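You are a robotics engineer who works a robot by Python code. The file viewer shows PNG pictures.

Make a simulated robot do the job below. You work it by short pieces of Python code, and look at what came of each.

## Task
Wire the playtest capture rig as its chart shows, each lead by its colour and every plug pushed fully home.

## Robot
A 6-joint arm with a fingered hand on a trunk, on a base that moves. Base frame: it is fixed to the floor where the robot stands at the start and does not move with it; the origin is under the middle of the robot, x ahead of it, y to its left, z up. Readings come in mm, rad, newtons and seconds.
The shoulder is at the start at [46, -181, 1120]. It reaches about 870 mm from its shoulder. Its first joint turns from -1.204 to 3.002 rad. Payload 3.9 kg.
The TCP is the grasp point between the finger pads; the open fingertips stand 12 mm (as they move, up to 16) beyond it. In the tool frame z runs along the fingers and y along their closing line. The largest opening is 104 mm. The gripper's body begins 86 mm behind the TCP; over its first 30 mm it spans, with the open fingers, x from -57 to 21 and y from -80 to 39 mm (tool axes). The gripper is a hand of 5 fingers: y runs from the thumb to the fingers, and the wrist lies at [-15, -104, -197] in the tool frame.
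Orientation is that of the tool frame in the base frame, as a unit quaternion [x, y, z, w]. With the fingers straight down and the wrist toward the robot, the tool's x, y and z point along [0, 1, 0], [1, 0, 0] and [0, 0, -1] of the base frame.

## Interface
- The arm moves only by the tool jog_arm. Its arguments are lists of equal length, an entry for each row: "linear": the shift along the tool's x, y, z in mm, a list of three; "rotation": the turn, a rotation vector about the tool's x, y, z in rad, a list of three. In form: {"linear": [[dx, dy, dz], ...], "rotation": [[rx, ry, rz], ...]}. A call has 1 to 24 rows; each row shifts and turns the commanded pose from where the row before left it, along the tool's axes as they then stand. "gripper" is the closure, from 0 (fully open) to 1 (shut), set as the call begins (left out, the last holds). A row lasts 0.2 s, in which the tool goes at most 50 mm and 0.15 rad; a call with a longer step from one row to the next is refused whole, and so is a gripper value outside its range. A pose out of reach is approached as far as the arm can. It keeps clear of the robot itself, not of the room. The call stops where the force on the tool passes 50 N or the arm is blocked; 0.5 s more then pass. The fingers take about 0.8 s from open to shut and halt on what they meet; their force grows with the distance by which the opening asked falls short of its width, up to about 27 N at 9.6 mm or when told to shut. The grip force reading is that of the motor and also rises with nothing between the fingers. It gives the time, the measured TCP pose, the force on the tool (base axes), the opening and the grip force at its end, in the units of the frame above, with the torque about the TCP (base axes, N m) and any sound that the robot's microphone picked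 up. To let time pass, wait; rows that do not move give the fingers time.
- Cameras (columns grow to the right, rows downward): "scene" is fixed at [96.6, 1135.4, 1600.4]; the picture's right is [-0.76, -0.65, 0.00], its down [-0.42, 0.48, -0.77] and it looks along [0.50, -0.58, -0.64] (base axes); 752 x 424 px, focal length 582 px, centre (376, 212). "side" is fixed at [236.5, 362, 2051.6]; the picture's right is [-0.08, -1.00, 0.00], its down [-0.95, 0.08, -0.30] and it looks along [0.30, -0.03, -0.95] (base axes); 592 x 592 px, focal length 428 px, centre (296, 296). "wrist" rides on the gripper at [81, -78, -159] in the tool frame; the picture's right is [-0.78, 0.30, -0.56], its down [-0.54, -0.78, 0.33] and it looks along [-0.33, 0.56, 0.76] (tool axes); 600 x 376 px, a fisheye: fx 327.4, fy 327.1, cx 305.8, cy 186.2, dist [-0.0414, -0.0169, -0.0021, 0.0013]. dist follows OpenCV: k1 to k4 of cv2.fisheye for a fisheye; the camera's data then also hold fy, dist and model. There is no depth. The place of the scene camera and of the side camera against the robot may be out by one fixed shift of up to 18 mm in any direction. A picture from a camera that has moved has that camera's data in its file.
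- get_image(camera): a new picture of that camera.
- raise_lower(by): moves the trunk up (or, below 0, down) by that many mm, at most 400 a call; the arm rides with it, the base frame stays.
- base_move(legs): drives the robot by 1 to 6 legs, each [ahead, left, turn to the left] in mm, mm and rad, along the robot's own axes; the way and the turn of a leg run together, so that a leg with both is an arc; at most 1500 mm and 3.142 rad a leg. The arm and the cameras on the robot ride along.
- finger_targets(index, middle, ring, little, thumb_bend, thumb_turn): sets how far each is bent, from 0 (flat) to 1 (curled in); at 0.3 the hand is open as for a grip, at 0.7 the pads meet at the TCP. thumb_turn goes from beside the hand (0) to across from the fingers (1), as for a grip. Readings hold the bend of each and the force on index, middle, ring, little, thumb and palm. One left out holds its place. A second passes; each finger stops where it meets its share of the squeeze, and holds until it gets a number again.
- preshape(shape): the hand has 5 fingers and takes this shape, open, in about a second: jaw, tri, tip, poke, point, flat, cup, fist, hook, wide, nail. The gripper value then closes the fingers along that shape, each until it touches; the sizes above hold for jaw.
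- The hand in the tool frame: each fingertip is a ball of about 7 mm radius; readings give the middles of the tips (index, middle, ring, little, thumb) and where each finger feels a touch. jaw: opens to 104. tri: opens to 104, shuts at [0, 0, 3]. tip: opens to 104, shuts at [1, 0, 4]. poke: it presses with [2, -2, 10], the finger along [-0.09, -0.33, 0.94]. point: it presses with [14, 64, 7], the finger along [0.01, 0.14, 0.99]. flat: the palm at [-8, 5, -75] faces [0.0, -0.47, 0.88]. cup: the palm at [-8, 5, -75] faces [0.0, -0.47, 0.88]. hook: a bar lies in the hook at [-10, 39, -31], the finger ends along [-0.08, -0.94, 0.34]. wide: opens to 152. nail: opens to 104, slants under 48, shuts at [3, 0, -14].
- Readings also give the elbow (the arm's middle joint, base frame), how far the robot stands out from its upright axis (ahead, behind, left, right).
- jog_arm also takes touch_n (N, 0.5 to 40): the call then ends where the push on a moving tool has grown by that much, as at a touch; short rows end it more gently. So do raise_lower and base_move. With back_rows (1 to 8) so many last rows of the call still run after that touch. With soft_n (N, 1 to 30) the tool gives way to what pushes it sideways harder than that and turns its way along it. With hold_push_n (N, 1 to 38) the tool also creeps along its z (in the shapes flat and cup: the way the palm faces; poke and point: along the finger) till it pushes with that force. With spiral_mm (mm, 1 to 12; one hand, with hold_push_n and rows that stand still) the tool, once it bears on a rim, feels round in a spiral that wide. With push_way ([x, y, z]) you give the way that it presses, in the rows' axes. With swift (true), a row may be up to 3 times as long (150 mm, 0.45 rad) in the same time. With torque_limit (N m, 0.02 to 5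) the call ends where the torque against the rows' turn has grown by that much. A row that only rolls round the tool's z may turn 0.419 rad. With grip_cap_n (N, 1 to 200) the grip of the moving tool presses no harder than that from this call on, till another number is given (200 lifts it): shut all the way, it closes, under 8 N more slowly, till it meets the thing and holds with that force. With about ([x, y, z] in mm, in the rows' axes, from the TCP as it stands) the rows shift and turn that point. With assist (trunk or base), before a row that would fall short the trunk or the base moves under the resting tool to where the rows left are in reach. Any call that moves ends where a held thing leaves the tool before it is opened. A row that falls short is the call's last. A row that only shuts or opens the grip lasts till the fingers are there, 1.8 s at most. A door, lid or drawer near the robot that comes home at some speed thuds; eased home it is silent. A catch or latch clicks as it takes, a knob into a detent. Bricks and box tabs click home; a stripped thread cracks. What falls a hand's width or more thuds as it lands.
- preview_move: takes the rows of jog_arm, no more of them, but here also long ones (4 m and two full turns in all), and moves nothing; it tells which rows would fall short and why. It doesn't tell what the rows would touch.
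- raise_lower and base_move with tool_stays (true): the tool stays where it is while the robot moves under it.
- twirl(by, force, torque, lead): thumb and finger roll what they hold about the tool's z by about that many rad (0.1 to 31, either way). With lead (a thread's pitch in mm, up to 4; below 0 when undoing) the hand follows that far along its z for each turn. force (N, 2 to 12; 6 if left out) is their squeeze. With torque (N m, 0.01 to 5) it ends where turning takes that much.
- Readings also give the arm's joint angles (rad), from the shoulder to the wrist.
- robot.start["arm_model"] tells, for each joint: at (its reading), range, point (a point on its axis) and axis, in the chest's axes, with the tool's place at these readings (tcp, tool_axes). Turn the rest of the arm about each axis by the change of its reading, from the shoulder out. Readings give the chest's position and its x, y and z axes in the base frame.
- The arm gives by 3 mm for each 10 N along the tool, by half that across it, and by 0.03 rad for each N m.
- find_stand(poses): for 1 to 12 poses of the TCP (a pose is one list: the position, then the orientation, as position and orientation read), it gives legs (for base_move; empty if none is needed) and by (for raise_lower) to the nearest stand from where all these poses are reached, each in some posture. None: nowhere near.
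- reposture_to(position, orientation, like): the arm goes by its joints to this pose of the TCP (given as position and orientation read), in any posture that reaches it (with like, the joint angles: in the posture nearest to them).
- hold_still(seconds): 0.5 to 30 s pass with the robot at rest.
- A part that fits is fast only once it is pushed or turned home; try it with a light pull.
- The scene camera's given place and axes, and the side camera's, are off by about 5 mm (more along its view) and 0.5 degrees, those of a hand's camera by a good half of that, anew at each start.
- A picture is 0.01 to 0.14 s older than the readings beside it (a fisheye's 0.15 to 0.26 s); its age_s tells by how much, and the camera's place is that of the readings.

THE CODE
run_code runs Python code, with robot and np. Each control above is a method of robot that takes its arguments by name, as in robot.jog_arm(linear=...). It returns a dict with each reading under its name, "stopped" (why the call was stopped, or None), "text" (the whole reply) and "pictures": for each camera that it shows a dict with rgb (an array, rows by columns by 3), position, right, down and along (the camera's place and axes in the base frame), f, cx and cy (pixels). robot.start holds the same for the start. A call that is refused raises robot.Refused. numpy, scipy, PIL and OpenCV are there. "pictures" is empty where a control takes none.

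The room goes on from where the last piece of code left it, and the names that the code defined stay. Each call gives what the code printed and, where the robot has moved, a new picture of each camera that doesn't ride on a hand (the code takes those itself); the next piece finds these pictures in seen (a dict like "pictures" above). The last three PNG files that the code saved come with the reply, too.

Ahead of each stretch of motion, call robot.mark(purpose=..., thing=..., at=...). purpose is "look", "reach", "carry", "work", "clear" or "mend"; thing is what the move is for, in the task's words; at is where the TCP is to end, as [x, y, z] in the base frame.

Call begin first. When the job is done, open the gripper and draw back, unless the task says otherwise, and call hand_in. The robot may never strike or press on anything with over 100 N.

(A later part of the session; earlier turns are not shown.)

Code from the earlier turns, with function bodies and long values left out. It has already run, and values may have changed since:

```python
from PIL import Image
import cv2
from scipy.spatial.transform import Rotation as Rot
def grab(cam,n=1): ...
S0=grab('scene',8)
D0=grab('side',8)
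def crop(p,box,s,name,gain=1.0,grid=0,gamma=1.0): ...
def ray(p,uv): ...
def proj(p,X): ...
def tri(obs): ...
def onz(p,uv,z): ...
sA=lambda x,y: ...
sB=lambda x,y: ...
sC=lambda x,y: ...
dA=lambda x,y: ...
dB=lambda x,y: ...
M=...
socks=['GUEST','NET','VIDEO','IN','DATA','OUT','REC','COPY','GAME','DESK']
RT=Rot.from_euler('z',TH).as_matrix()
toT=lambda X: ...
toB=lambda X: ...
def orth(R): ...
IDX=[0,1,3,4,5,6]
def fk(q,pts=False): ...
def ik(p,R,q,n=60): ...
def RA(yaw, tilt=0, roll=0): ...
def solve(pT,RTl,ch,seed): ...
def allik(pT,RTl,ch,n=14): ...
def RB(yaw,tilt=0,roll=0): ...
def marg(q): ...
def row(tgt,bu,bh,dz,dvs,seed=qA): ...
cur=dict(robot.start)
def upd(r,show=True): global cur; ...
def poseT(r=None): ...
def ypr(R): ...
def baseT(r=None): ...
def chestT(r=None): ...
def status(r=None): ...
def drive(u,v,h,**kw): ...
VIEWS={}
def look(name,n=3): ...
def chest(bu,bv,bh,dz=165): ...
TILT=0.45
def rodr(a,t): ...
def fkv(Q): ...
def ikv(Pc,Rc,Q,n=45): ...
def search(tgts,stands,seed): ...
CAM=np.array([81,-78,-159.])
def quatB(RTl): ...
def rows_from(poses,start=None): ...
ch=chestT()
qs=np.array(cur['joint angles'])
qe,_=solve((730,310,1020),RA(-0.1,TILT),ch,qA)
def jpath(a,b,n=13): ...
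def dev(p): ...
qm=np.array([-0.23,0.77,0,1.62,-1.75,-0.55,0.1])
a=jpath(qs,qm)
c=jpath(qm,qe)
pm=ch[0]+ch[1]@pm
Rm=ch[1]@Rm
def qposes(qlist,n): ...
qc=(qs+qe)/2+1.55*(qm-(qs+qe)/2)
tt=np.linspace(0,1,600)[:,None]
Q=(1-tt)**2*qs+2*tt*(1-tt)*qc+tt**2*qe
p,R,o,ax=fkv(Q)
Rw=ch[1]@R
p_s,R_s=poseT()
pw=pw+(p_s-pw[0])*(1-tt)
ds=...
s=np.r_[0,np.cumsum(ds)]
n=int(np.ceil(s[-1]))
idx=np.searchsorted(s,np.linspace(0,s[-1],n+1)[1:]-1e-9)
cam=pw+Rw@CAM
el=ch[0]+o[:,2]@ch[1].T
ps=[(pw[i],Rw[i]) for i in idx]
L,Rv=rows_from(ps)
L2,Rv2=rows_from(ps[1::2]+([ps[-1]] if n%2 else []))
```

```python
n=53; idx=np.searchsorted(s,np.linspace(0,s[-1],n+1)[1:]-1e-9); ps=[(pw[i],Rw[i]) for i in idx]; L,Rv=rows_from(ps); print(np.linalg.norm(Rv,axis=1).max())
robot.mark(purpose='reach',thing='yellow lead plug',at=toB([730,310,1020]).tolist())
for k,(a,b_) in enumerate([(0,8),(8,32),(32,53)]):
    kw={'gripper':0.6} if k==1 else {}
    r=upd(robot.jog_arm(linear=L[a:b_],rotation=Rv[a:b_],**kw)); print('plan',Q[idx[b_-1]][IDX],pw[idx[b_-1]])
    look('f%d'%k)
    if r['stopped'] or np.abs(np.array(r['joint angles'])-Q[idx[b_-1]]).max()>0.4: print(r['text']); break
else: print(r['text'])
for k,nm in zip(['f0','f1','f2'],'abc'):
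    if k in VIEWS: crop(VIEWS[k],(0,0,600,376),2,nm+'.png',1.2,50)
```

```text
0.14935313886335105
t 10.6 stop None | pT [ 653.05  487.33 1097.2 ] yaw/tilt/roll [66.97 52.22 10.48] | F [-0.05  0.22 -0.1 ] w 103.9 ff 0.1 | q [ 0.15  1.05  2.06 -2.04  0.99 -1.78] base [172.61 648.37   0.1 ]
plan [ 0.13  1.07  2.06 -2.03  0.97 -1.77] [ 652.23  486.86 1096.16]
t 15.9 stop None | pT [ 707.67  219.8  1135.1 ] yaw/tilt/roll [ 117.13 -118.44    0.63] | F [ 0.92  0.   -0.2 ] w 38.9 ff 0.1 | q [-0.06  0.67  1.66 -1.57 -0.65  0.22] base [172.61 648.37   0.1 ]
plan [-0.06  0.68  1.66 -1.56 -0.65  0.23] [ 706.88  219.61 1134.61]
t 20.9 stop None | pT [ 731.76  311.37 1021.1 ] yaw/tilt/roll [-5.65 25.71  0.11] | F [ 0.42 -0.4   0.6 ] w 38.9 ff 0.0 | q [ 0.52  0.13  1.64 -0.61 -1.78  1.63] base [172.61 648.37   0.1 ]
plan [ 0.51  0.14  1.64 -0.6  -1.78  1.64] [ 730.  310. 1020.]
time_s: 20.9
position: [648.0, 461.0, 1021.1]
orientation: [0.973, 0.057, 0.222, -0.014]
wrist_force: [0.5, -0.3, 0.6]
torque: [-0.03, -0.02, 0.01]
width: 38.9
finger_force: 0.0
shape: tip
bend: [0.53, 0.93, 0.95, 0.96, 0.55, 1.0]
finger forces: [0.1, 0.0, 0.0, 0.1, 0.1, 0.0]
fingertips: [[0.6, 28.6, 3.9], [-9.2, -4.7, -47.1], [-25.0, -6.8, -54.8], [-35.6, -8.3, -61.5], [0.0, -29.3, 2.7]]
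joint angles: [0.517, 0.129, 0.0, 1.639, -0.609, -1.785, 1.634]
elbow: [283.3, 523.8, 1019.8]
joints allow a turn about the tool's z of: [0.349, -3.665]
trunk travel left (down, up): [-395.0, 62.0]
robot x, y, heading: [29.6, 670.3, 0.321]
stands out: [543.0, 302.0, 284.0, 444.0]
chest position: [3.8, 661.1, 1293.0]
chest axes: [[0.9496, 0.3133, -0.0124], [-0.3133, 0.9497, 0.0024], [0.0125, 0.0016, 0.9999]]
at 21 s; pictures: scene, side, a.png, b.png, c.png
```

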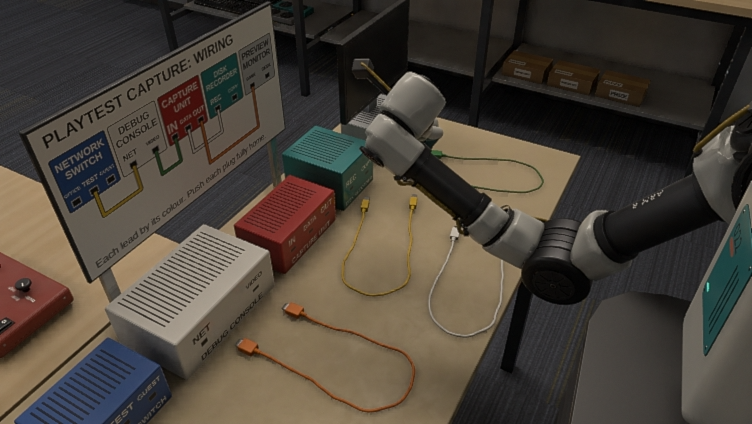

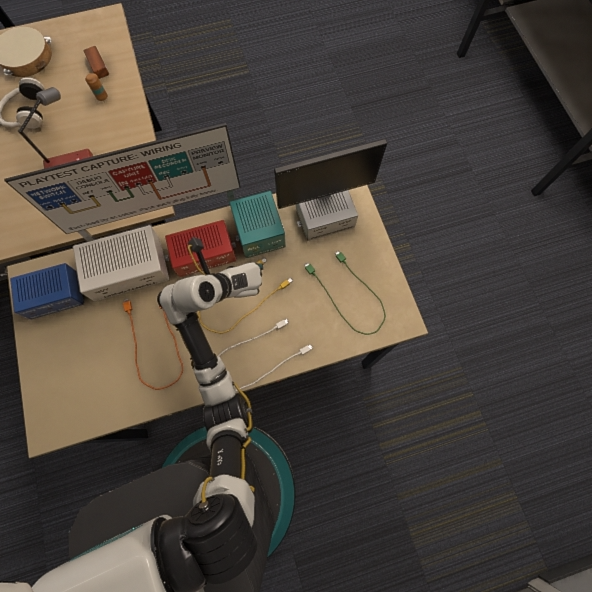

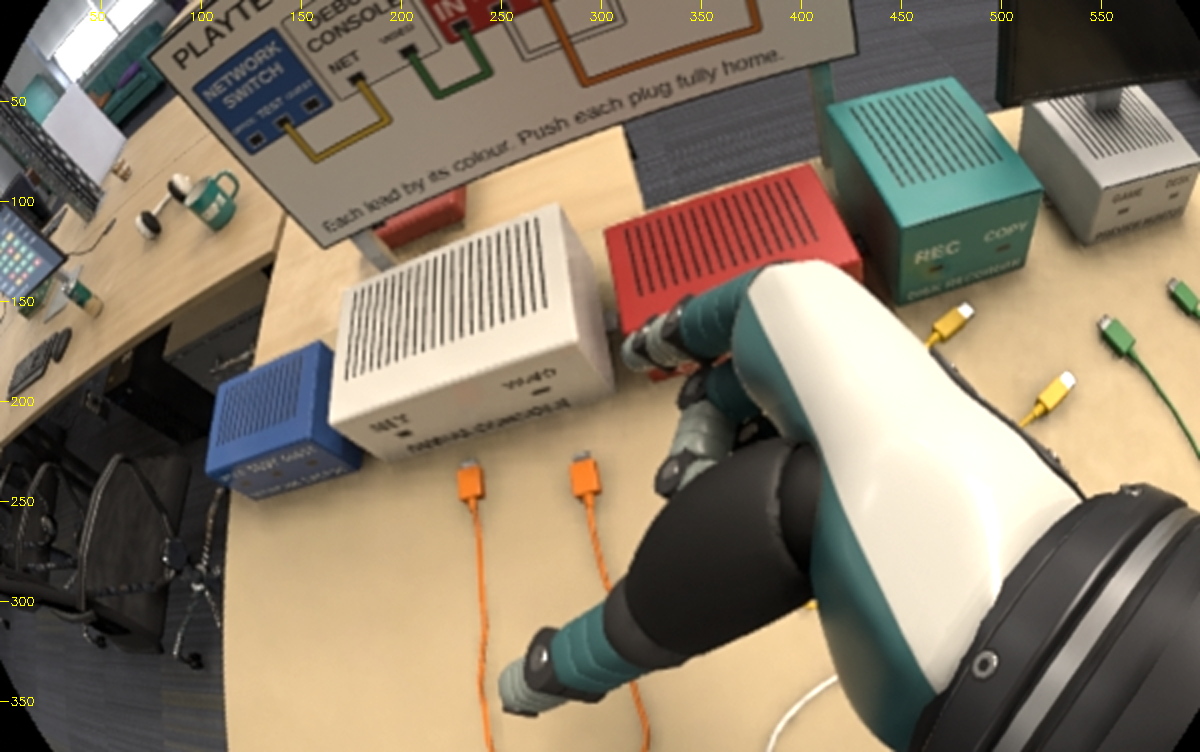

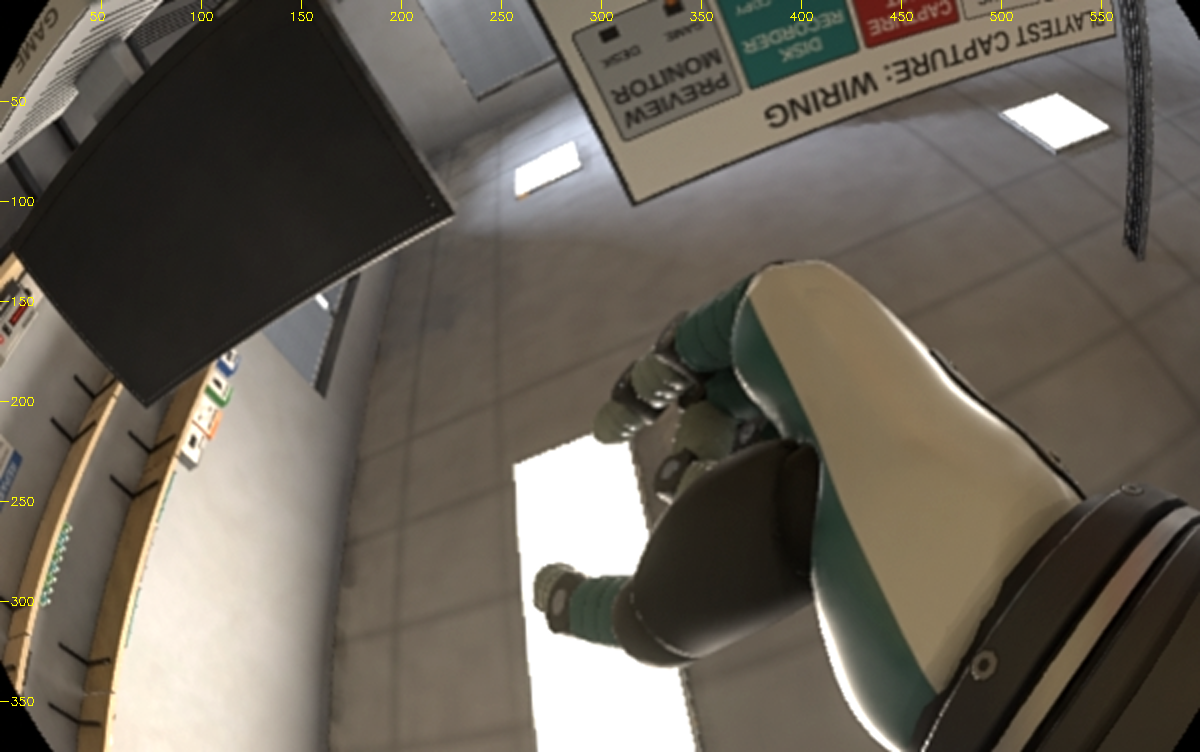

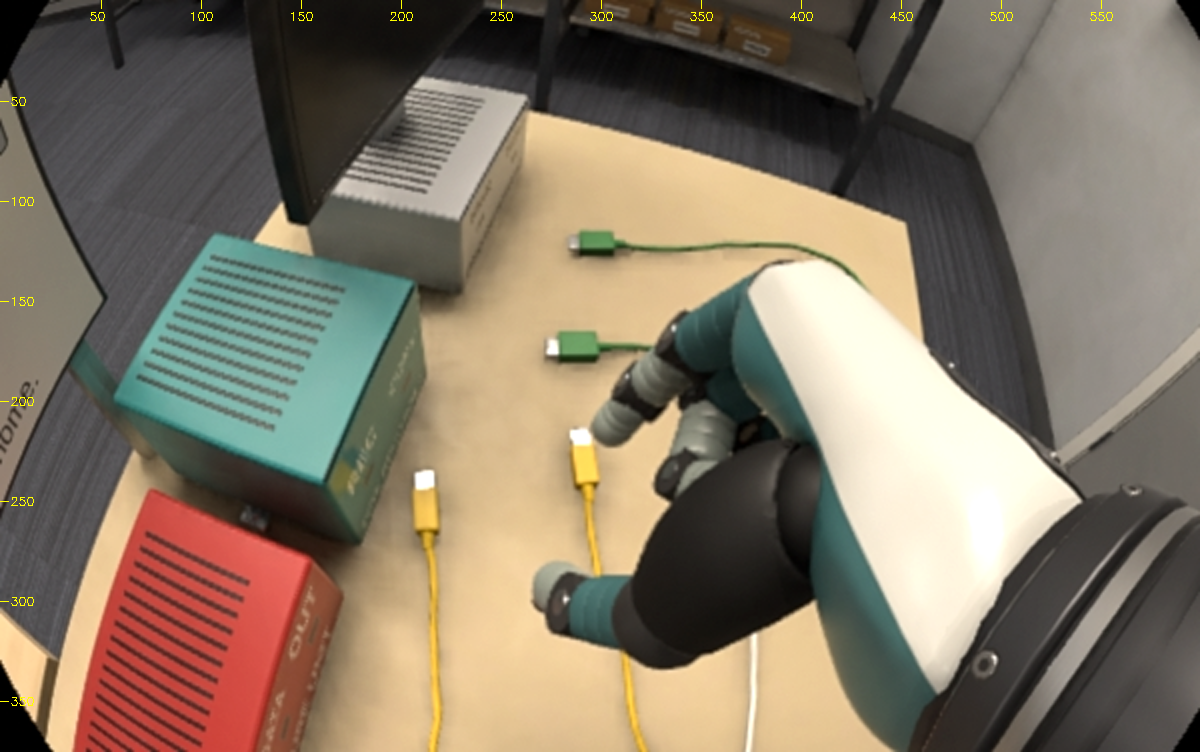

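```python
robot.mark(purpose='reach',thing='yellow lead plug',at=toB([731,311,956]).tolist())
r=upd(robot.raise_lower(by=-65)); print(r['chest position'],r['trunk travel left (down, up)'])
W=look('g0')
crop(VIEWS['f2'],(30,20,330,376),4,'a.png',1.2,20)
crop(VIEWS['g0'],(0,0,330,376),4,'b.png',1.2,20)
crop(VIEWS['f0'],(400,30,600,220),6,'c.png',1.2,20)
```

```text
t 22.3 stop None | pT [730.26 310.57 957.2 ] yaw/tilt/roll [-5.65 25.71  0.11] | F [ 0.52 -0.42 -0.2 ] w 38.9 ff 0.1 | q [ 0.52  0.14  1.68 -0.6  -1.8   1.63] base [172.61 648.37   0.1 ]
[10.7, 664.1, 1228.7] [-330.0, 127.0]
at 22 s; pictures: scene, side, a.png, b.png, c.png
```

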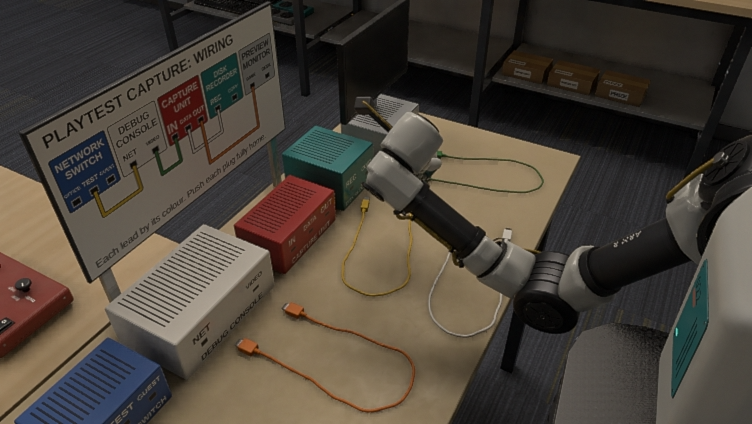

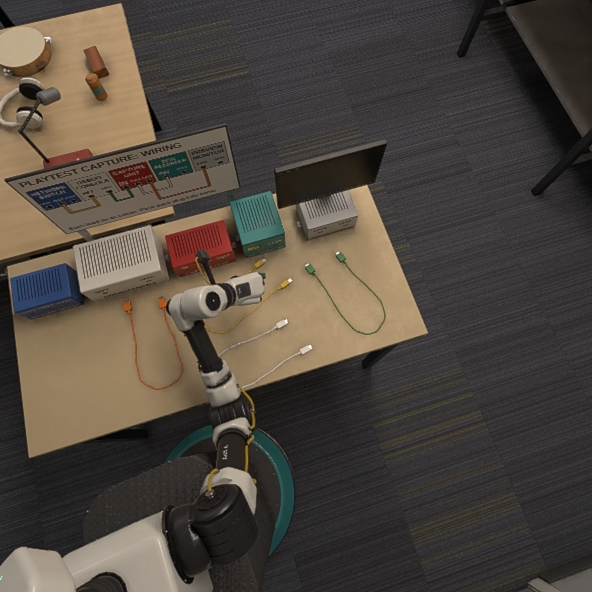

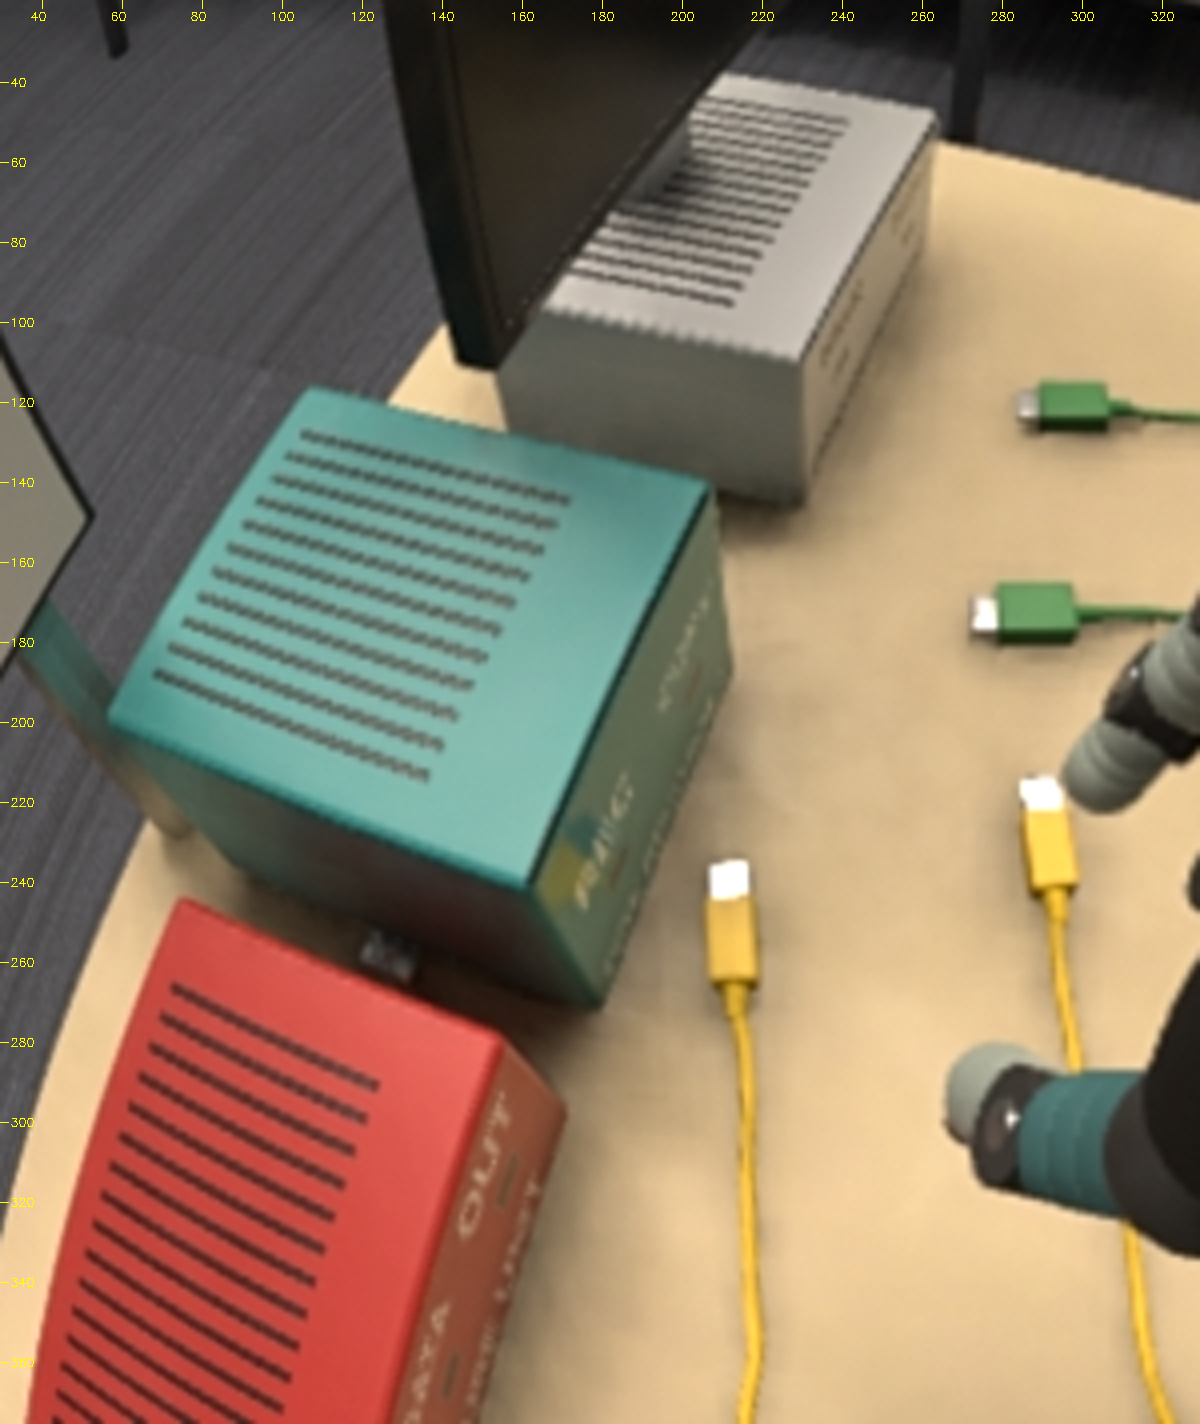

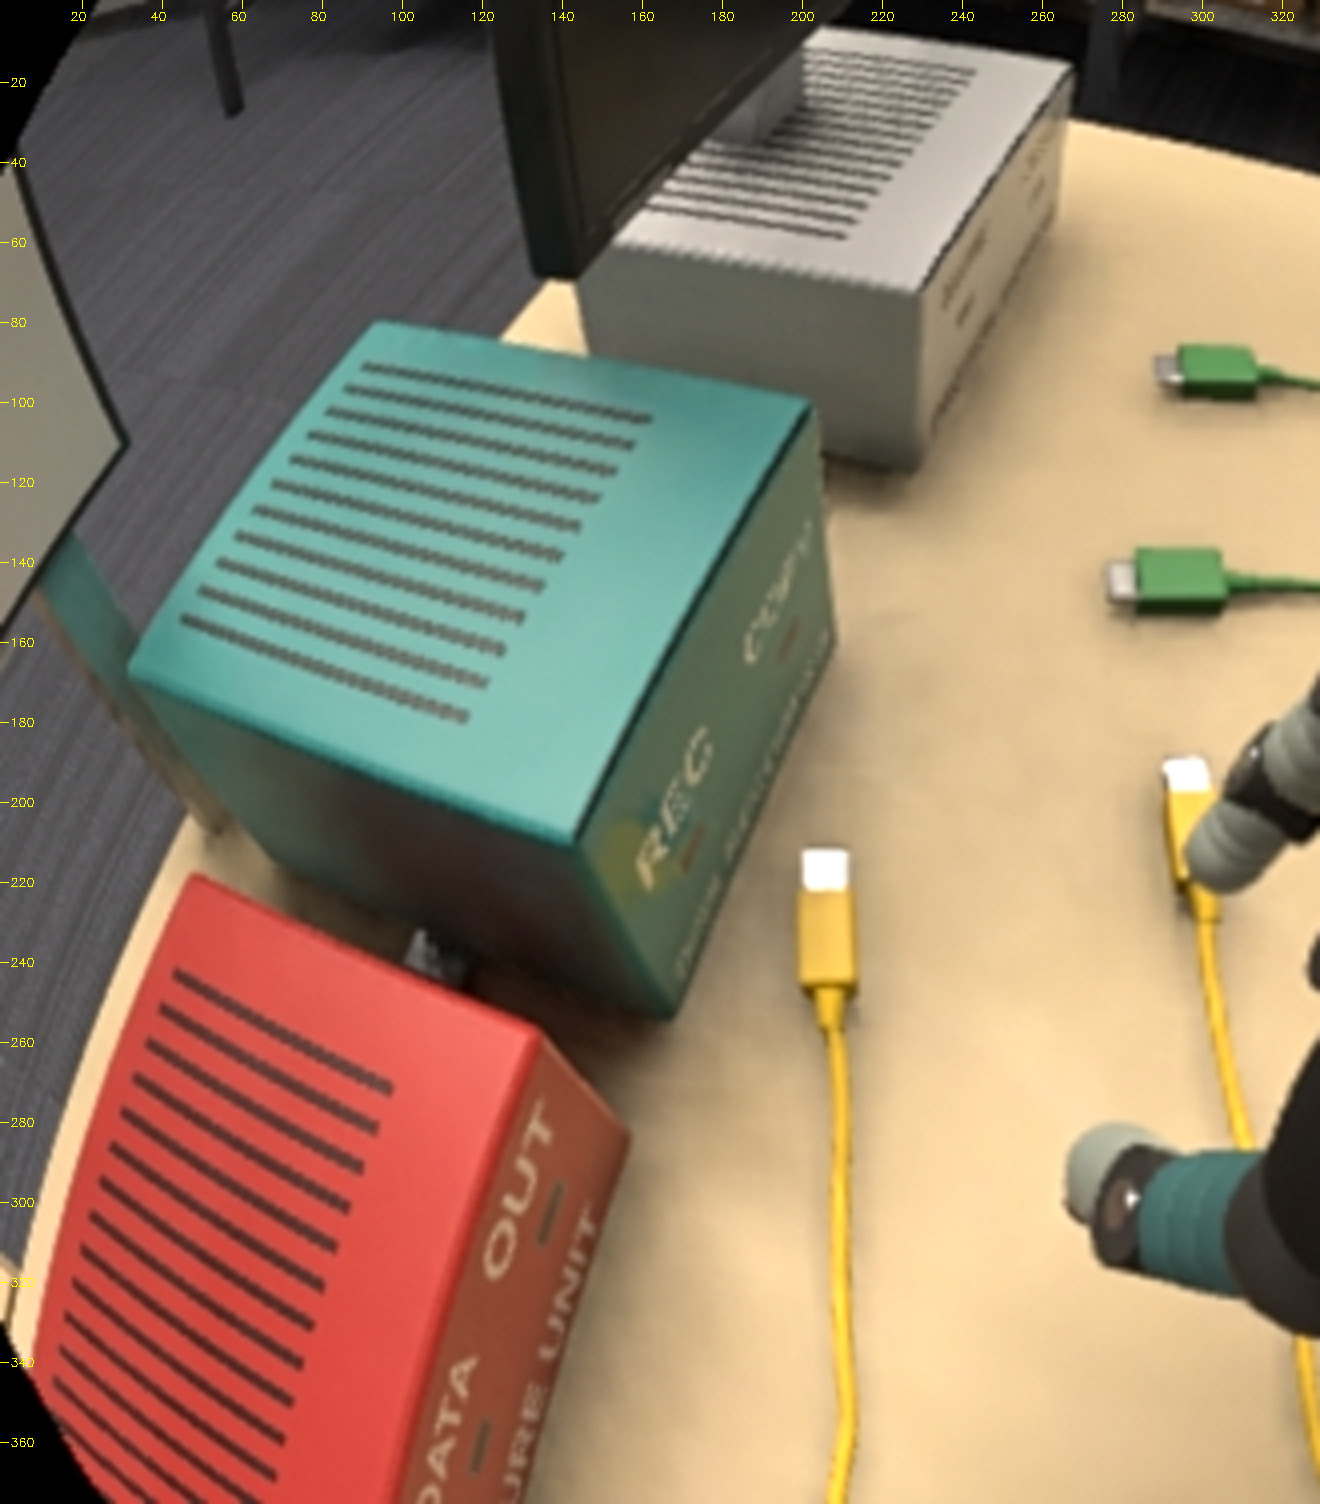

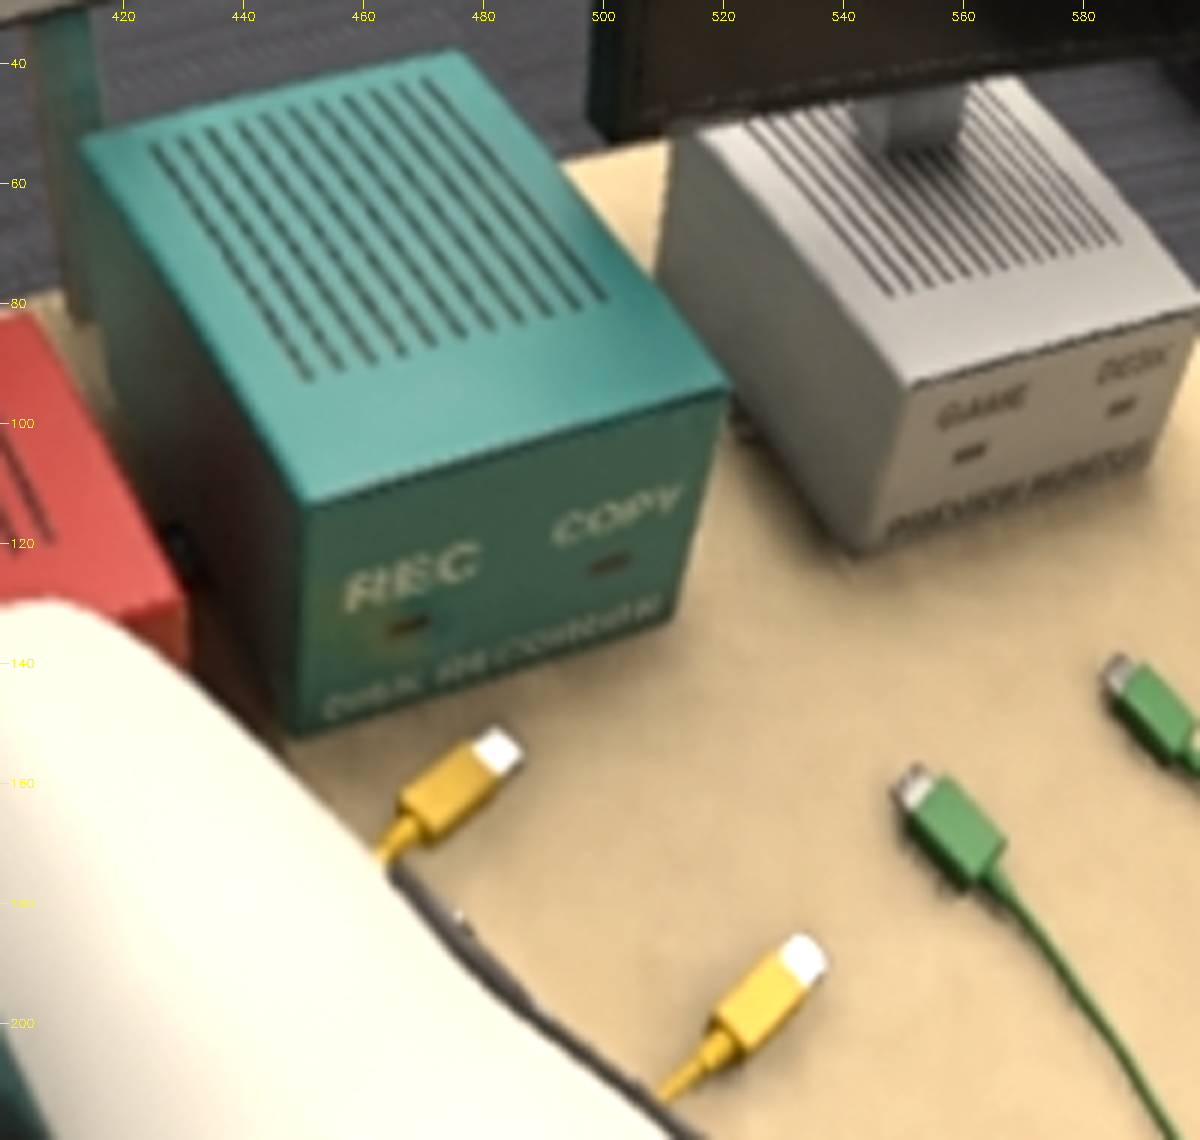

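```python
crop(VIEWS['v0'],(120,0,360,190),6,'a.png',1.2,20)
crop(VIEWS['f0'],(95,70,440,270),4,'b.png',1.2,20)
crop(VIEWS['g0'],(180,70,330,270),7,'c.png',1.1,20)
```

```text
at 22 s; pictures: a.png, b.png, c.png
```

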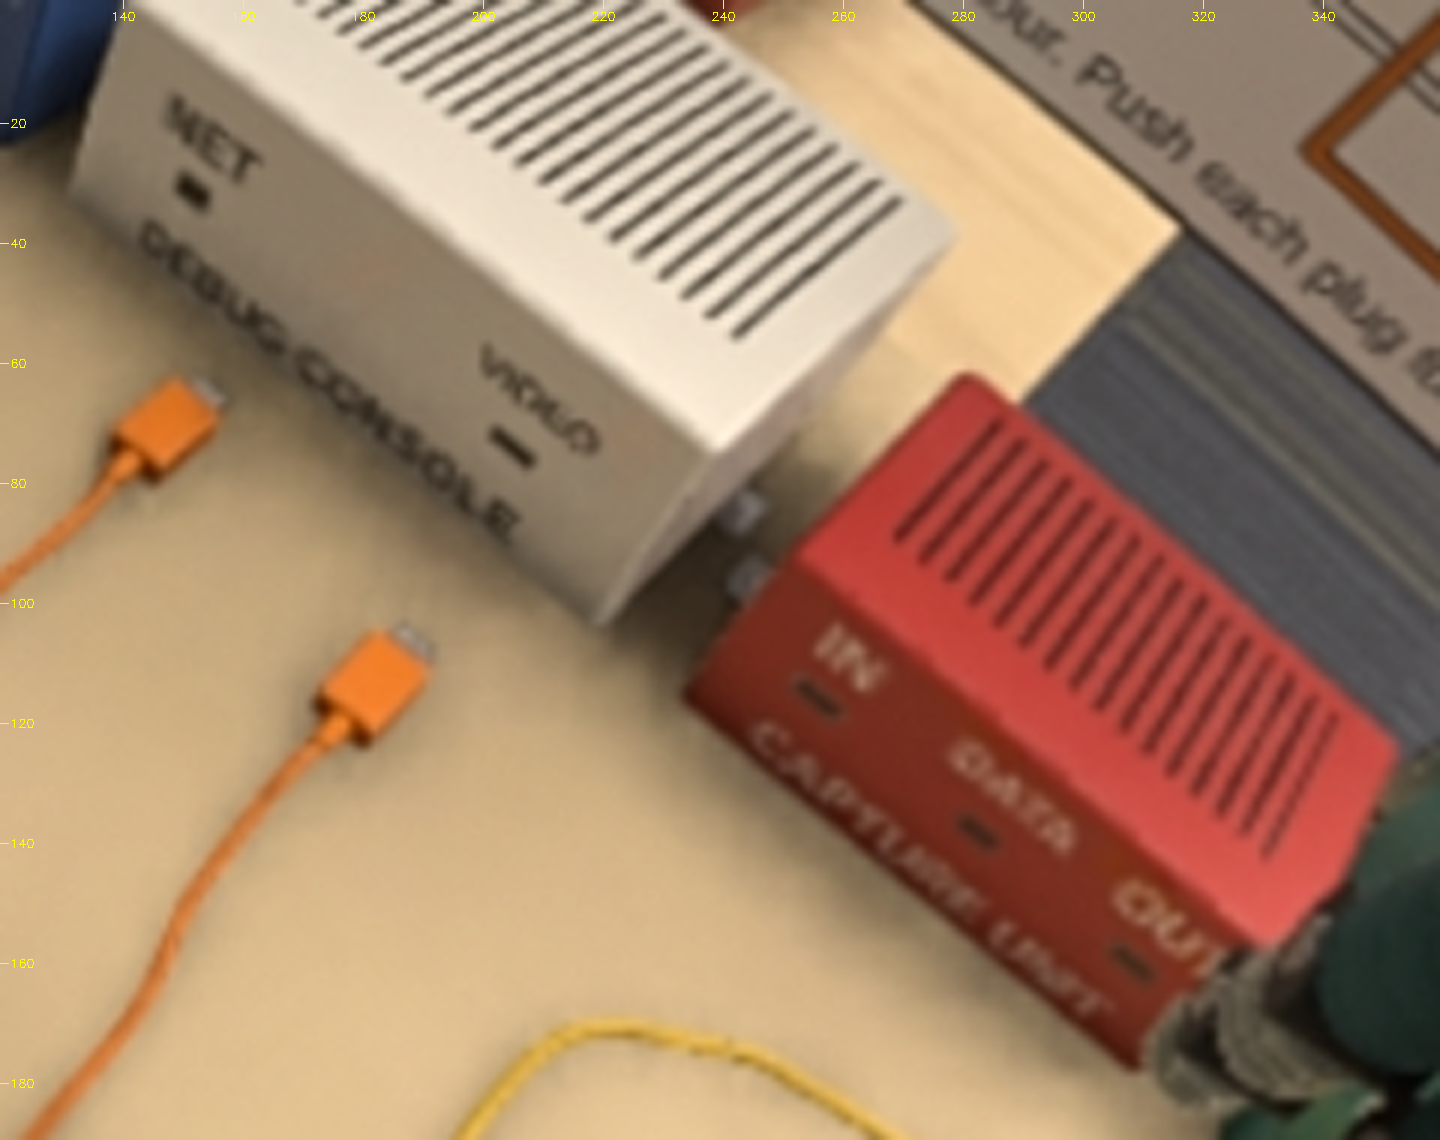

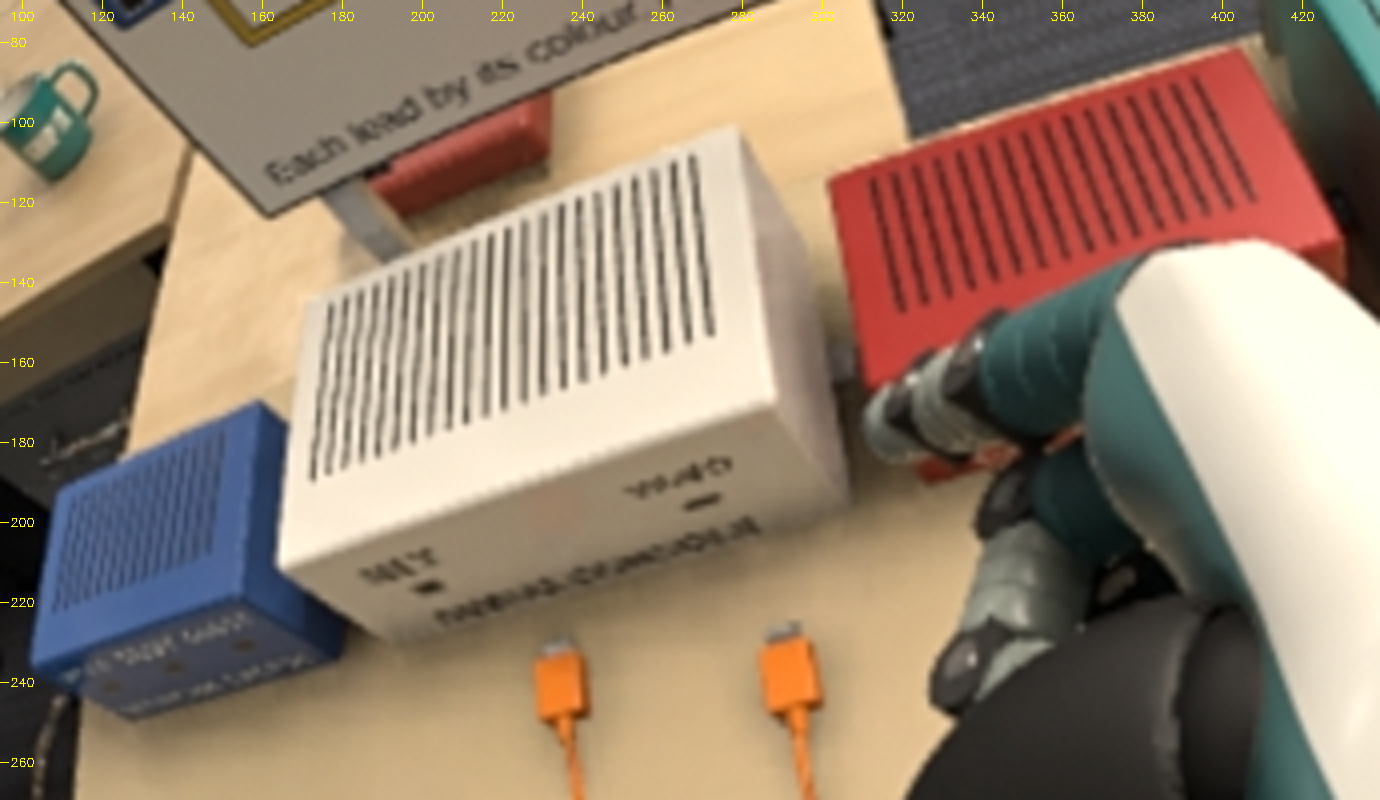

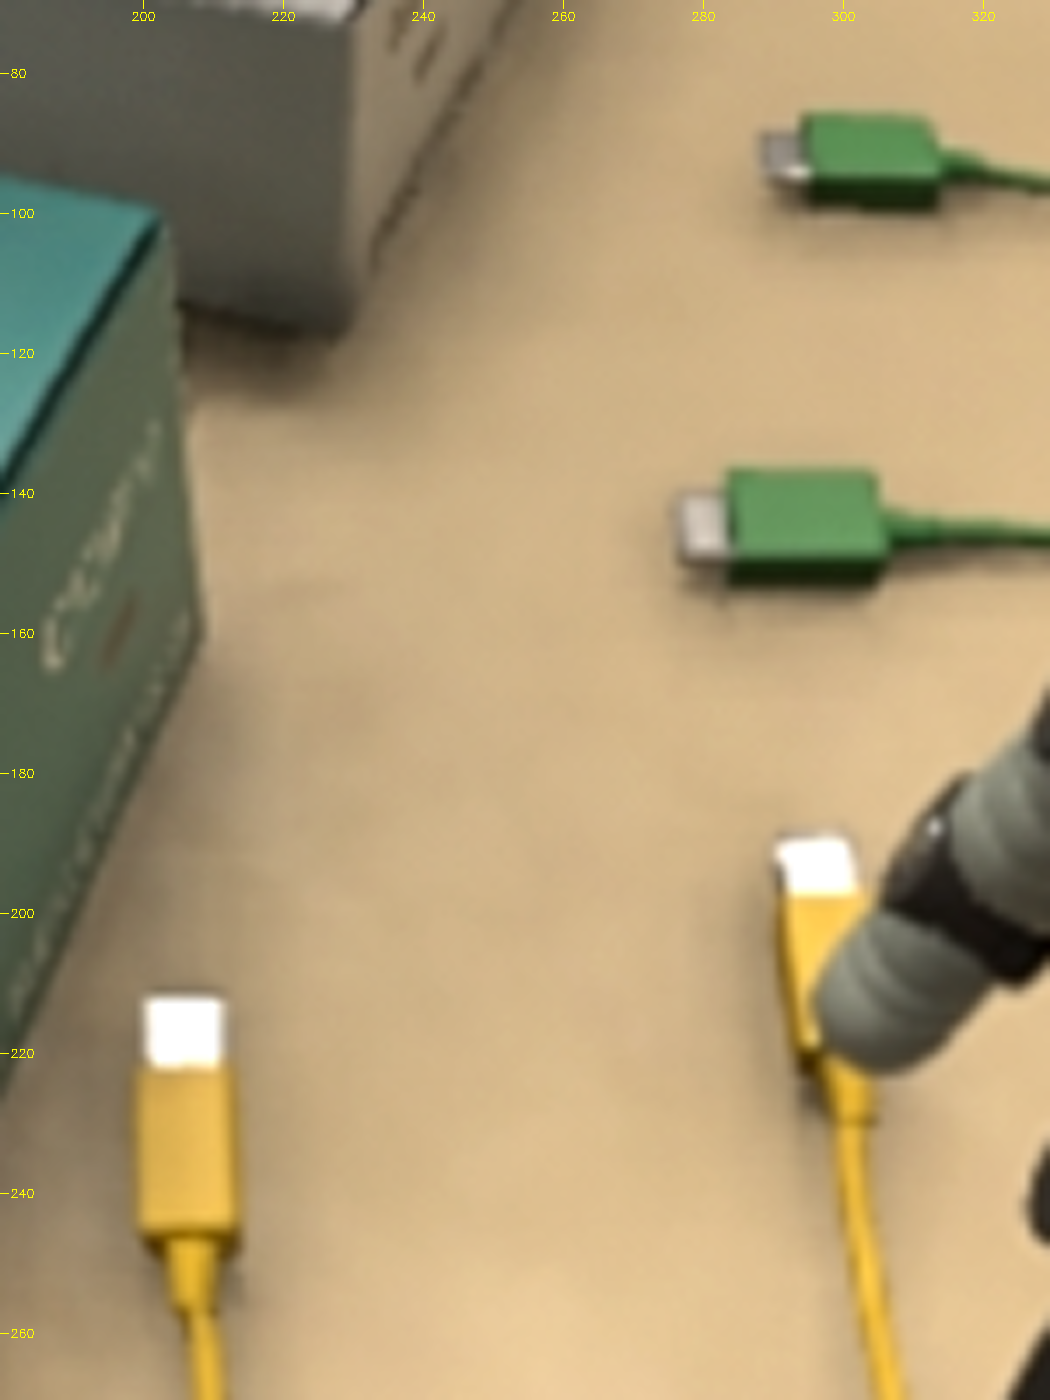

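```python
from scipy.optimize import least_squares
VIEWS['S']=S0; VIEWS['D']=D0
OBS={}
def add(view,box,d):
    x0,y0,s=box; off=0 if view in('S','D') else -0.5
    for k,(x,y) in d.items(): OBS[(view,k)]=np.array([x0+x/s+off,y0+y/s+off])
add('f2',(30,20,4),dict(tRB=(301,434),tRF=(570,500),tLB=(154,674),tLF=(430,776),mLF=(735,303),mRF=(849,122),rRB=(171,987),rRF=(380,1086),REC=(616,868),COPY=(692,680),OUT=(508,1180),DATA=(452,1378),GAME=(843,360)))
add('g0',(0,0,4),dict(tRB=(362,368),tRF=(652,419),tLB=(181,619),tLF=(468,717),mLF=(847,237),mRF=(975,72),rRB=(174,972),rRF=(393,1090),REC=(692,849),COPY=(789,645),OUT=(551,1213),DATA=(481,1446),GAME=(965,314)))
add('f0',(400,30,6),dict(tLB=(153,145),tLF=(311,381),tRB=(424,78),tRF=(605,302),mLF=(893,297),mRF=(1120,243),REC=(409,626),COPY=(609,563),GAME=(969,453),DESK=(1121,407)))
add('f0',(95,70,4),dict(rLB=(873,178),rLF=(903,312),rRB=(1197,78),rRF=(1255,202),cRB=(693,156),cRF=(713,336),cLB=(332,303),cLF=(313,480),NET=(427,587),VIDEO=(702,503),GUEST=(244,646),TEST=(175,667),OFFICE=(112,686)))
add('v0',(120,0,6),dict(cRF=(735,338),cRB=(903,199),rLF=(897,541),rLB=(997,419),rRF=(1266,859),rRB=(1335,713),NET=(193,192),VIDEO=(512,447),IN=(818,697),DATA=(977,832),OUT=(1132,962)))
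add('S',(230,85,6),dict(tLB=(364,394),tLF=(611,471),tRB=(508,271),tRF=(745,344),rLB=(86,815),rLF=(271,887),rRB=(338,586),rRF=(516,645),mLF=(901,250),mRF=(1043,116)))
add('S',(0,220,5),dict(cLB=(590,412),cLF=(828,533),cRB=(1002,62),cRF=(1224,152),bRB=(501,651),bRF=(677,746),bLB=(151,966)))
add('D',(190,180,6),dict(tLB=(279,138),tLF=(331,317),tRB=(452,89),tRF=(509,266),mLF=(726,236),mRF=(950,173),rRB=(156,268),rRF=(192,391)))
add('D',(0,210,6),dict(cLB=(477,225),cLF=(509,412),cRB=(866,121),cRF=(905,303),rLB=(1032,164),rLF=(1061,288),bLB=(100,418),bRB=(349,351),bRF=(370,483),TEST=(302,591),OFFICE=(196,621)))
for k in socks+['table_FR']:
    OBS[('S',k)]=np.array(M[k][0]); OBS[('D',k)]=np.array(M[k][1])
def corr(p,c,c2=None):
    R=orth(np.stack([p['right'],p['down'],p['along']],1)); pos=np.array(p['position'],float)
    if c2 is not None: c=c+c2
    pos=pos+R@c[:3]; R=R@Rot.from_rotvec(c[3:]/1000).as_matrix()
    o={k:p[k] for k in('f','cx','cy','fy','dist','model','rgb','f32','r') if k in p}
    pos=toT(pos);R=RT.T@R
    o.update(position=pos,right=R[:,0],down=R[:,1],along=R[:,2]); return o
CAL={'W':np.zeros(6),'S':np.zeros(6),'D':np.zeros(6)}; PV={}; X3={}
def cam(v,own=True):
    if v in('S','D'): return corr(VIEWS[v],CAL[v])
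    return corr(VIEWS[v],CAL['W'],PV.get(v) if own else None)
def BA(sp=0.5,sr=1.2,verbose=True):
    names=sorted({k for v,k in OBS}); names=[k for k in names if sum(1 for v,kk in OBS if kk==k)>1]
    wv=sorted({v for v,k in OBS if v not in('S','D')}); vs=wv+['S','D']
    for k in names:
        if k not in X3: X3[k]=tri([(cam(v),uv) for (v,kk),uv in OBS.items() if kk==k])[0]
    byv={v:([names.index(k) for (vv,k) in OBS if vv==v and k in names],np.array([uv for (vv,k),uv in OBS.items() if vv==v and k in names])) for v in vs}
    x0=np.r_[CAL['W'],CAL['S'],CAL['D'],np.concatenate([PV.get(v,np.zeros(6)) for v in wv]),np.concatenate([X3[k] for k in names])]
    nv=len(wv)
    def un(x):
        CAL['W'],CAL['S'],CAL['D']=x[:6],x[6:12],x[12:18]
        for i,v in enumerate(wv): PV[v]=x[18+6*i:24+6*i]
        return x[18+6*nv:].reshape(-1,3)
    def res(x):
        X=un(x); out=[]
        for v in vs:
            i,uv=byv[v]; e=((proj(cam(v),X[i])-uv)/0.35).ravel(); out.append(np.sign(e)*np.sqrt(2*(np.sqrt(1+e**2/4)-1)*4))
        out+=[x[:6]/np.r_[3,3,3,5,5,5],x[6:12]/np.r_[12,12,12,9,9,9],x[12:18]/np.r_[12,12,12,9,9,9],(x[18:18+6*nv].reshape(-1,6)/np.r_[sp,sp,sp,sr,sr,sr]).ravel()]
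        return np.concatenate(out)
    s=least_squares(res,x0,max_nfev=30); X=un(s.x)
    for k,x in zip(names,X): X3[k]=x
    C=np.linalg.inv(s.jac.T@s.jac); sd=np.sqrt(np.diag(C))
    if verbose:
        print('W',CAL['W'],'+-',sd[:6]);print('S',CAL['S'],'D',CAL['D'])
        for v in vs:
            i,uv=byv[v]; e=np.linalg.norm(proj(cam(v),X[i])-uv,axis=1); print(v,'rms',np.sqrt((e**2).mean()).round(2),'worst',names[i[e.argmax()]],e.max().round(2),PV.get(v,''))
        for j,k in enumerate(names):
            if k.isupper() or k=='table_FR': print(k,X[j],sd[18+6*nv+3*j:21+6*nv+3*j])
BA()
print({k:v.round(1).tolist() for k,v in X3.items() if not k.isupper()})
```

```text
W [ 2.6  -1.12 -0.2   0.7   4.54  8.89] +- [1.18 1.03 1.11 1.63 2.09 2.27]
S [-4.48 -2.11  2.44 -5.72 -3.01  0.74] D [-4.31 -9.1   9.67 -3.2  -0.5   2.8 ]
f0 rms 0.28 worst rRB 0.8 [ 0.06  0.25  0.26 -0.9   0.15 -0.31]
f2 rms 0.35 worst COPY 0.68 [ 0.15  0.    0.33 -0.61  0.68  1.12]
g0 rms 0.37 worst COPY 1.0 [-0.23 -0.17 -0.27  0.85 -0.6  -0.28]
v0 rms 0.35 worst rLB 0.71 [ 0.09 -0.11 -0.32  0.7   0.03 -0.02]
S rms 0.19 worst mLF 0.53 
D rms 0.3 worst DATA 0.78 
COPY [848.8  205.12 862.53] [1.63 1.5  2.43]
DATA [848.63 421.87 864.61] [1.7  0.84 2.28]
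DESK [848.01 -17.03 862.82] [1.88 2.91 2.58]
GAME [847.2   63.86 864.2 ] [1.62 2.31 2.34]
GUEST [849.25 828.56 866.89] [2.4  2.91 2.73]
IN [849.31 479.08 864.31] [1.97 1.09 2.54]
NET [849.04 719.74 866.5 ] [2.22 2.23 2.61]
OFFICE [850.07 927.85 866.44] [2.95 4.16 3.7 ]
OUT [848.93 363.95 863.72] [1.67 0.77 2.33]
REC [848.27 269.91 864.52] [1.64 1.12 2.42]
TEST [849.37 877.57 866.76] [2.89 3.85 3.71]
VIDEO [848.66 590.7  865.59] [2.02 1.51 2.5 ]
table_FR [ 466.47 -145.78  817.95] [1.9  3.69 3.76]
{'bLB': [945.4, 938.0, 906.4], 'bRB': [946.0, 822.2, 904.7], 'bRF': [876.0, 821.6, 905.2], 'cLB': [985.7, 749.2, 914.4], 'cLF': [886.6, 749.3, 914.3], 'cRB': [985.8, 561.5, 912.6], 'cRF': [886.5, 561.6, 913.1], 'mLF': [879.6, 84.3, 902.3], 'mRF': [879.9, -33.5, 901.5], 'rLB': [945.3, 491.6, 902.8], 'rLF': [876.0, 491.5, 903.2], 'rRB': [946.8, 357.1, 901.2], 'rRF': [875.8, 357.2, 902.6], 'tLB': [986.6, 282.2, 920.6], 'tLF': [885.4, 282.7, 922.4], 'tRB': [985.6, 192.8, 921.4], 'tRF': [885.1, 193.2, 922.4], 'table_FR': [466.5, -145.8, 817.9]}
at 22 s; pictures: none, as the robot has not moved
```

```python
def px(box,xy): return (box[0]+xy[0]/box[2]-0.5,box[1]+xy[1]/box[2]-0.5)
bg=(180,70,7); bf=(400,30,6); b2=(30,20,4)
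for nm,a,b_,c in [('FL',(138,1068),(467,738),(706,899)),('FR',(234,1066),(496,775),(753,896)),('RR',(239,1229),(428,829),(757,978)),('RL',(140,1231),(398,793),(708,981)),('nL',(146,998),(497,727),(709,861)),('nR',(223,997),(523,759),(748,860))]:
    print(nm,tri([(cam('g0'),px(bg,a)),(cam('f0'),px(bf,b_)),(cam('f2'),px(b2,c))]),onz(cam('g0'),px(bg,a),837))
for nm,a,b_ in [('FR',(726,469),(944,778)),('FL',(734,557),(904,813)),('RL',(888,556),(966,876)),('RR',(875,470),(1006,842))]:
    print('g1',nm,tri([(cam('g0'),px(bg,a)),(cam('f0'),px(bf,b_))]))
for nm,a,b_ in [('tFLb',(668,1022),(294,740)),('tFRb',(838,638),(675,622)),('mFLb',(918,470),(858,555))]:
    print(nm,tri([(cam('g0'),px((0,0,4),a)),(cam('f0'),px(bf,b_))]))
def toolpts(v,X):
    p,R=poseT(VIEWS[v]['r']); return p+np.asarray(X,float)@R.T
def draw(v,box,s,name,pts=(),lines=(),gain=1.1,gamma=1.0,c=None):
    a=crop(VIEWS[v],box,s,None,gain,20,gamma); c=c or cam(v); off=0 if v in('S','D') else 0.5
    f=lambda X:(proj(c,X)-box[:2]+off)*s
    for X in pts: cv2.drawMarker(a,tuple(f(X).round().astype(int)),(255,0,255),cv2.MARKER_CROSS,9,1)
    for Ln in lines: cv2.polylines(a,[(f(np.array(Ln))*16).round().astype(np.int32)],False,(0,255,255),1,cv2.LINE_AA,4)
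    Image.fromarray(a).save(name)
def ball(v,X,r):
    c=cam(v); d=X-c['position']; d/=np.linalg.norm(d); a=np.cross(d,[0,0,1.]); a/=np.linalg.norm(a); b=np.cross(d,a); t=np.linspace(0,2*np.pi,30)
    return X+r*(np.cos(t)[:,None]*a+np.sin(t)[:,None]*b)
tp=toolpts('g0',cur['fingertips'])
draw('g0',(240,170,380,340),6,'a.png',tp[[0,4]],[ball('g0',x,7) for x in tp[[0,1,4]]])
```

```text
FL (array([827.32, 260.24, 837.02]), [0.45, 1.07, 0.71]) [827.09 260.67 837.  ]
FR (array([813.62, 256.56, 838.31]), [0.39, 0.32, 0.45]) [813.54 256.05 837.  ]
RR (array([804.69, 281.15, 839.19]), [0.48, 0.71, 0.51]) [804.77 280.08 837.  ]
RL (array([818.72, 284.65, 836.48]), [0.32, 0.39, 0.62]) [818.28 284.71 837.  ]
nL (array([832.42, 245.87, 828.91]), [0.16, 0.1, 0.13]) [829.89 249.5  837.  ]
nR (array([820.92, 242.38, 828.84]), [0.35, 0.89, 0.55]) [818.81 245.84 837.  ]
g1 FR (array([771.47, 119.38, 831.71]), [0.77, 0.77])
g1 FL (array([765.13, 140.98, 834.6 ]), [0.85, 0.85])
g1 RL (array([739.97, 134.26, 837.9 ]), [0.29, 0.29])
g1 RR (array([746.08, 111.26, 833.03]), [0.24, 0.24])
tFLb (array([852.91, 300.2 , 820.6 ]), [0.4, 0.4])
tFRb (array([849.7 , 173.44, 823.3 ]), [0.02, 0.02])
mFLb (array([850.68,  99.14, 823.71]), [1.12, 1.12])
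at 22 s; pictures: a.png
```

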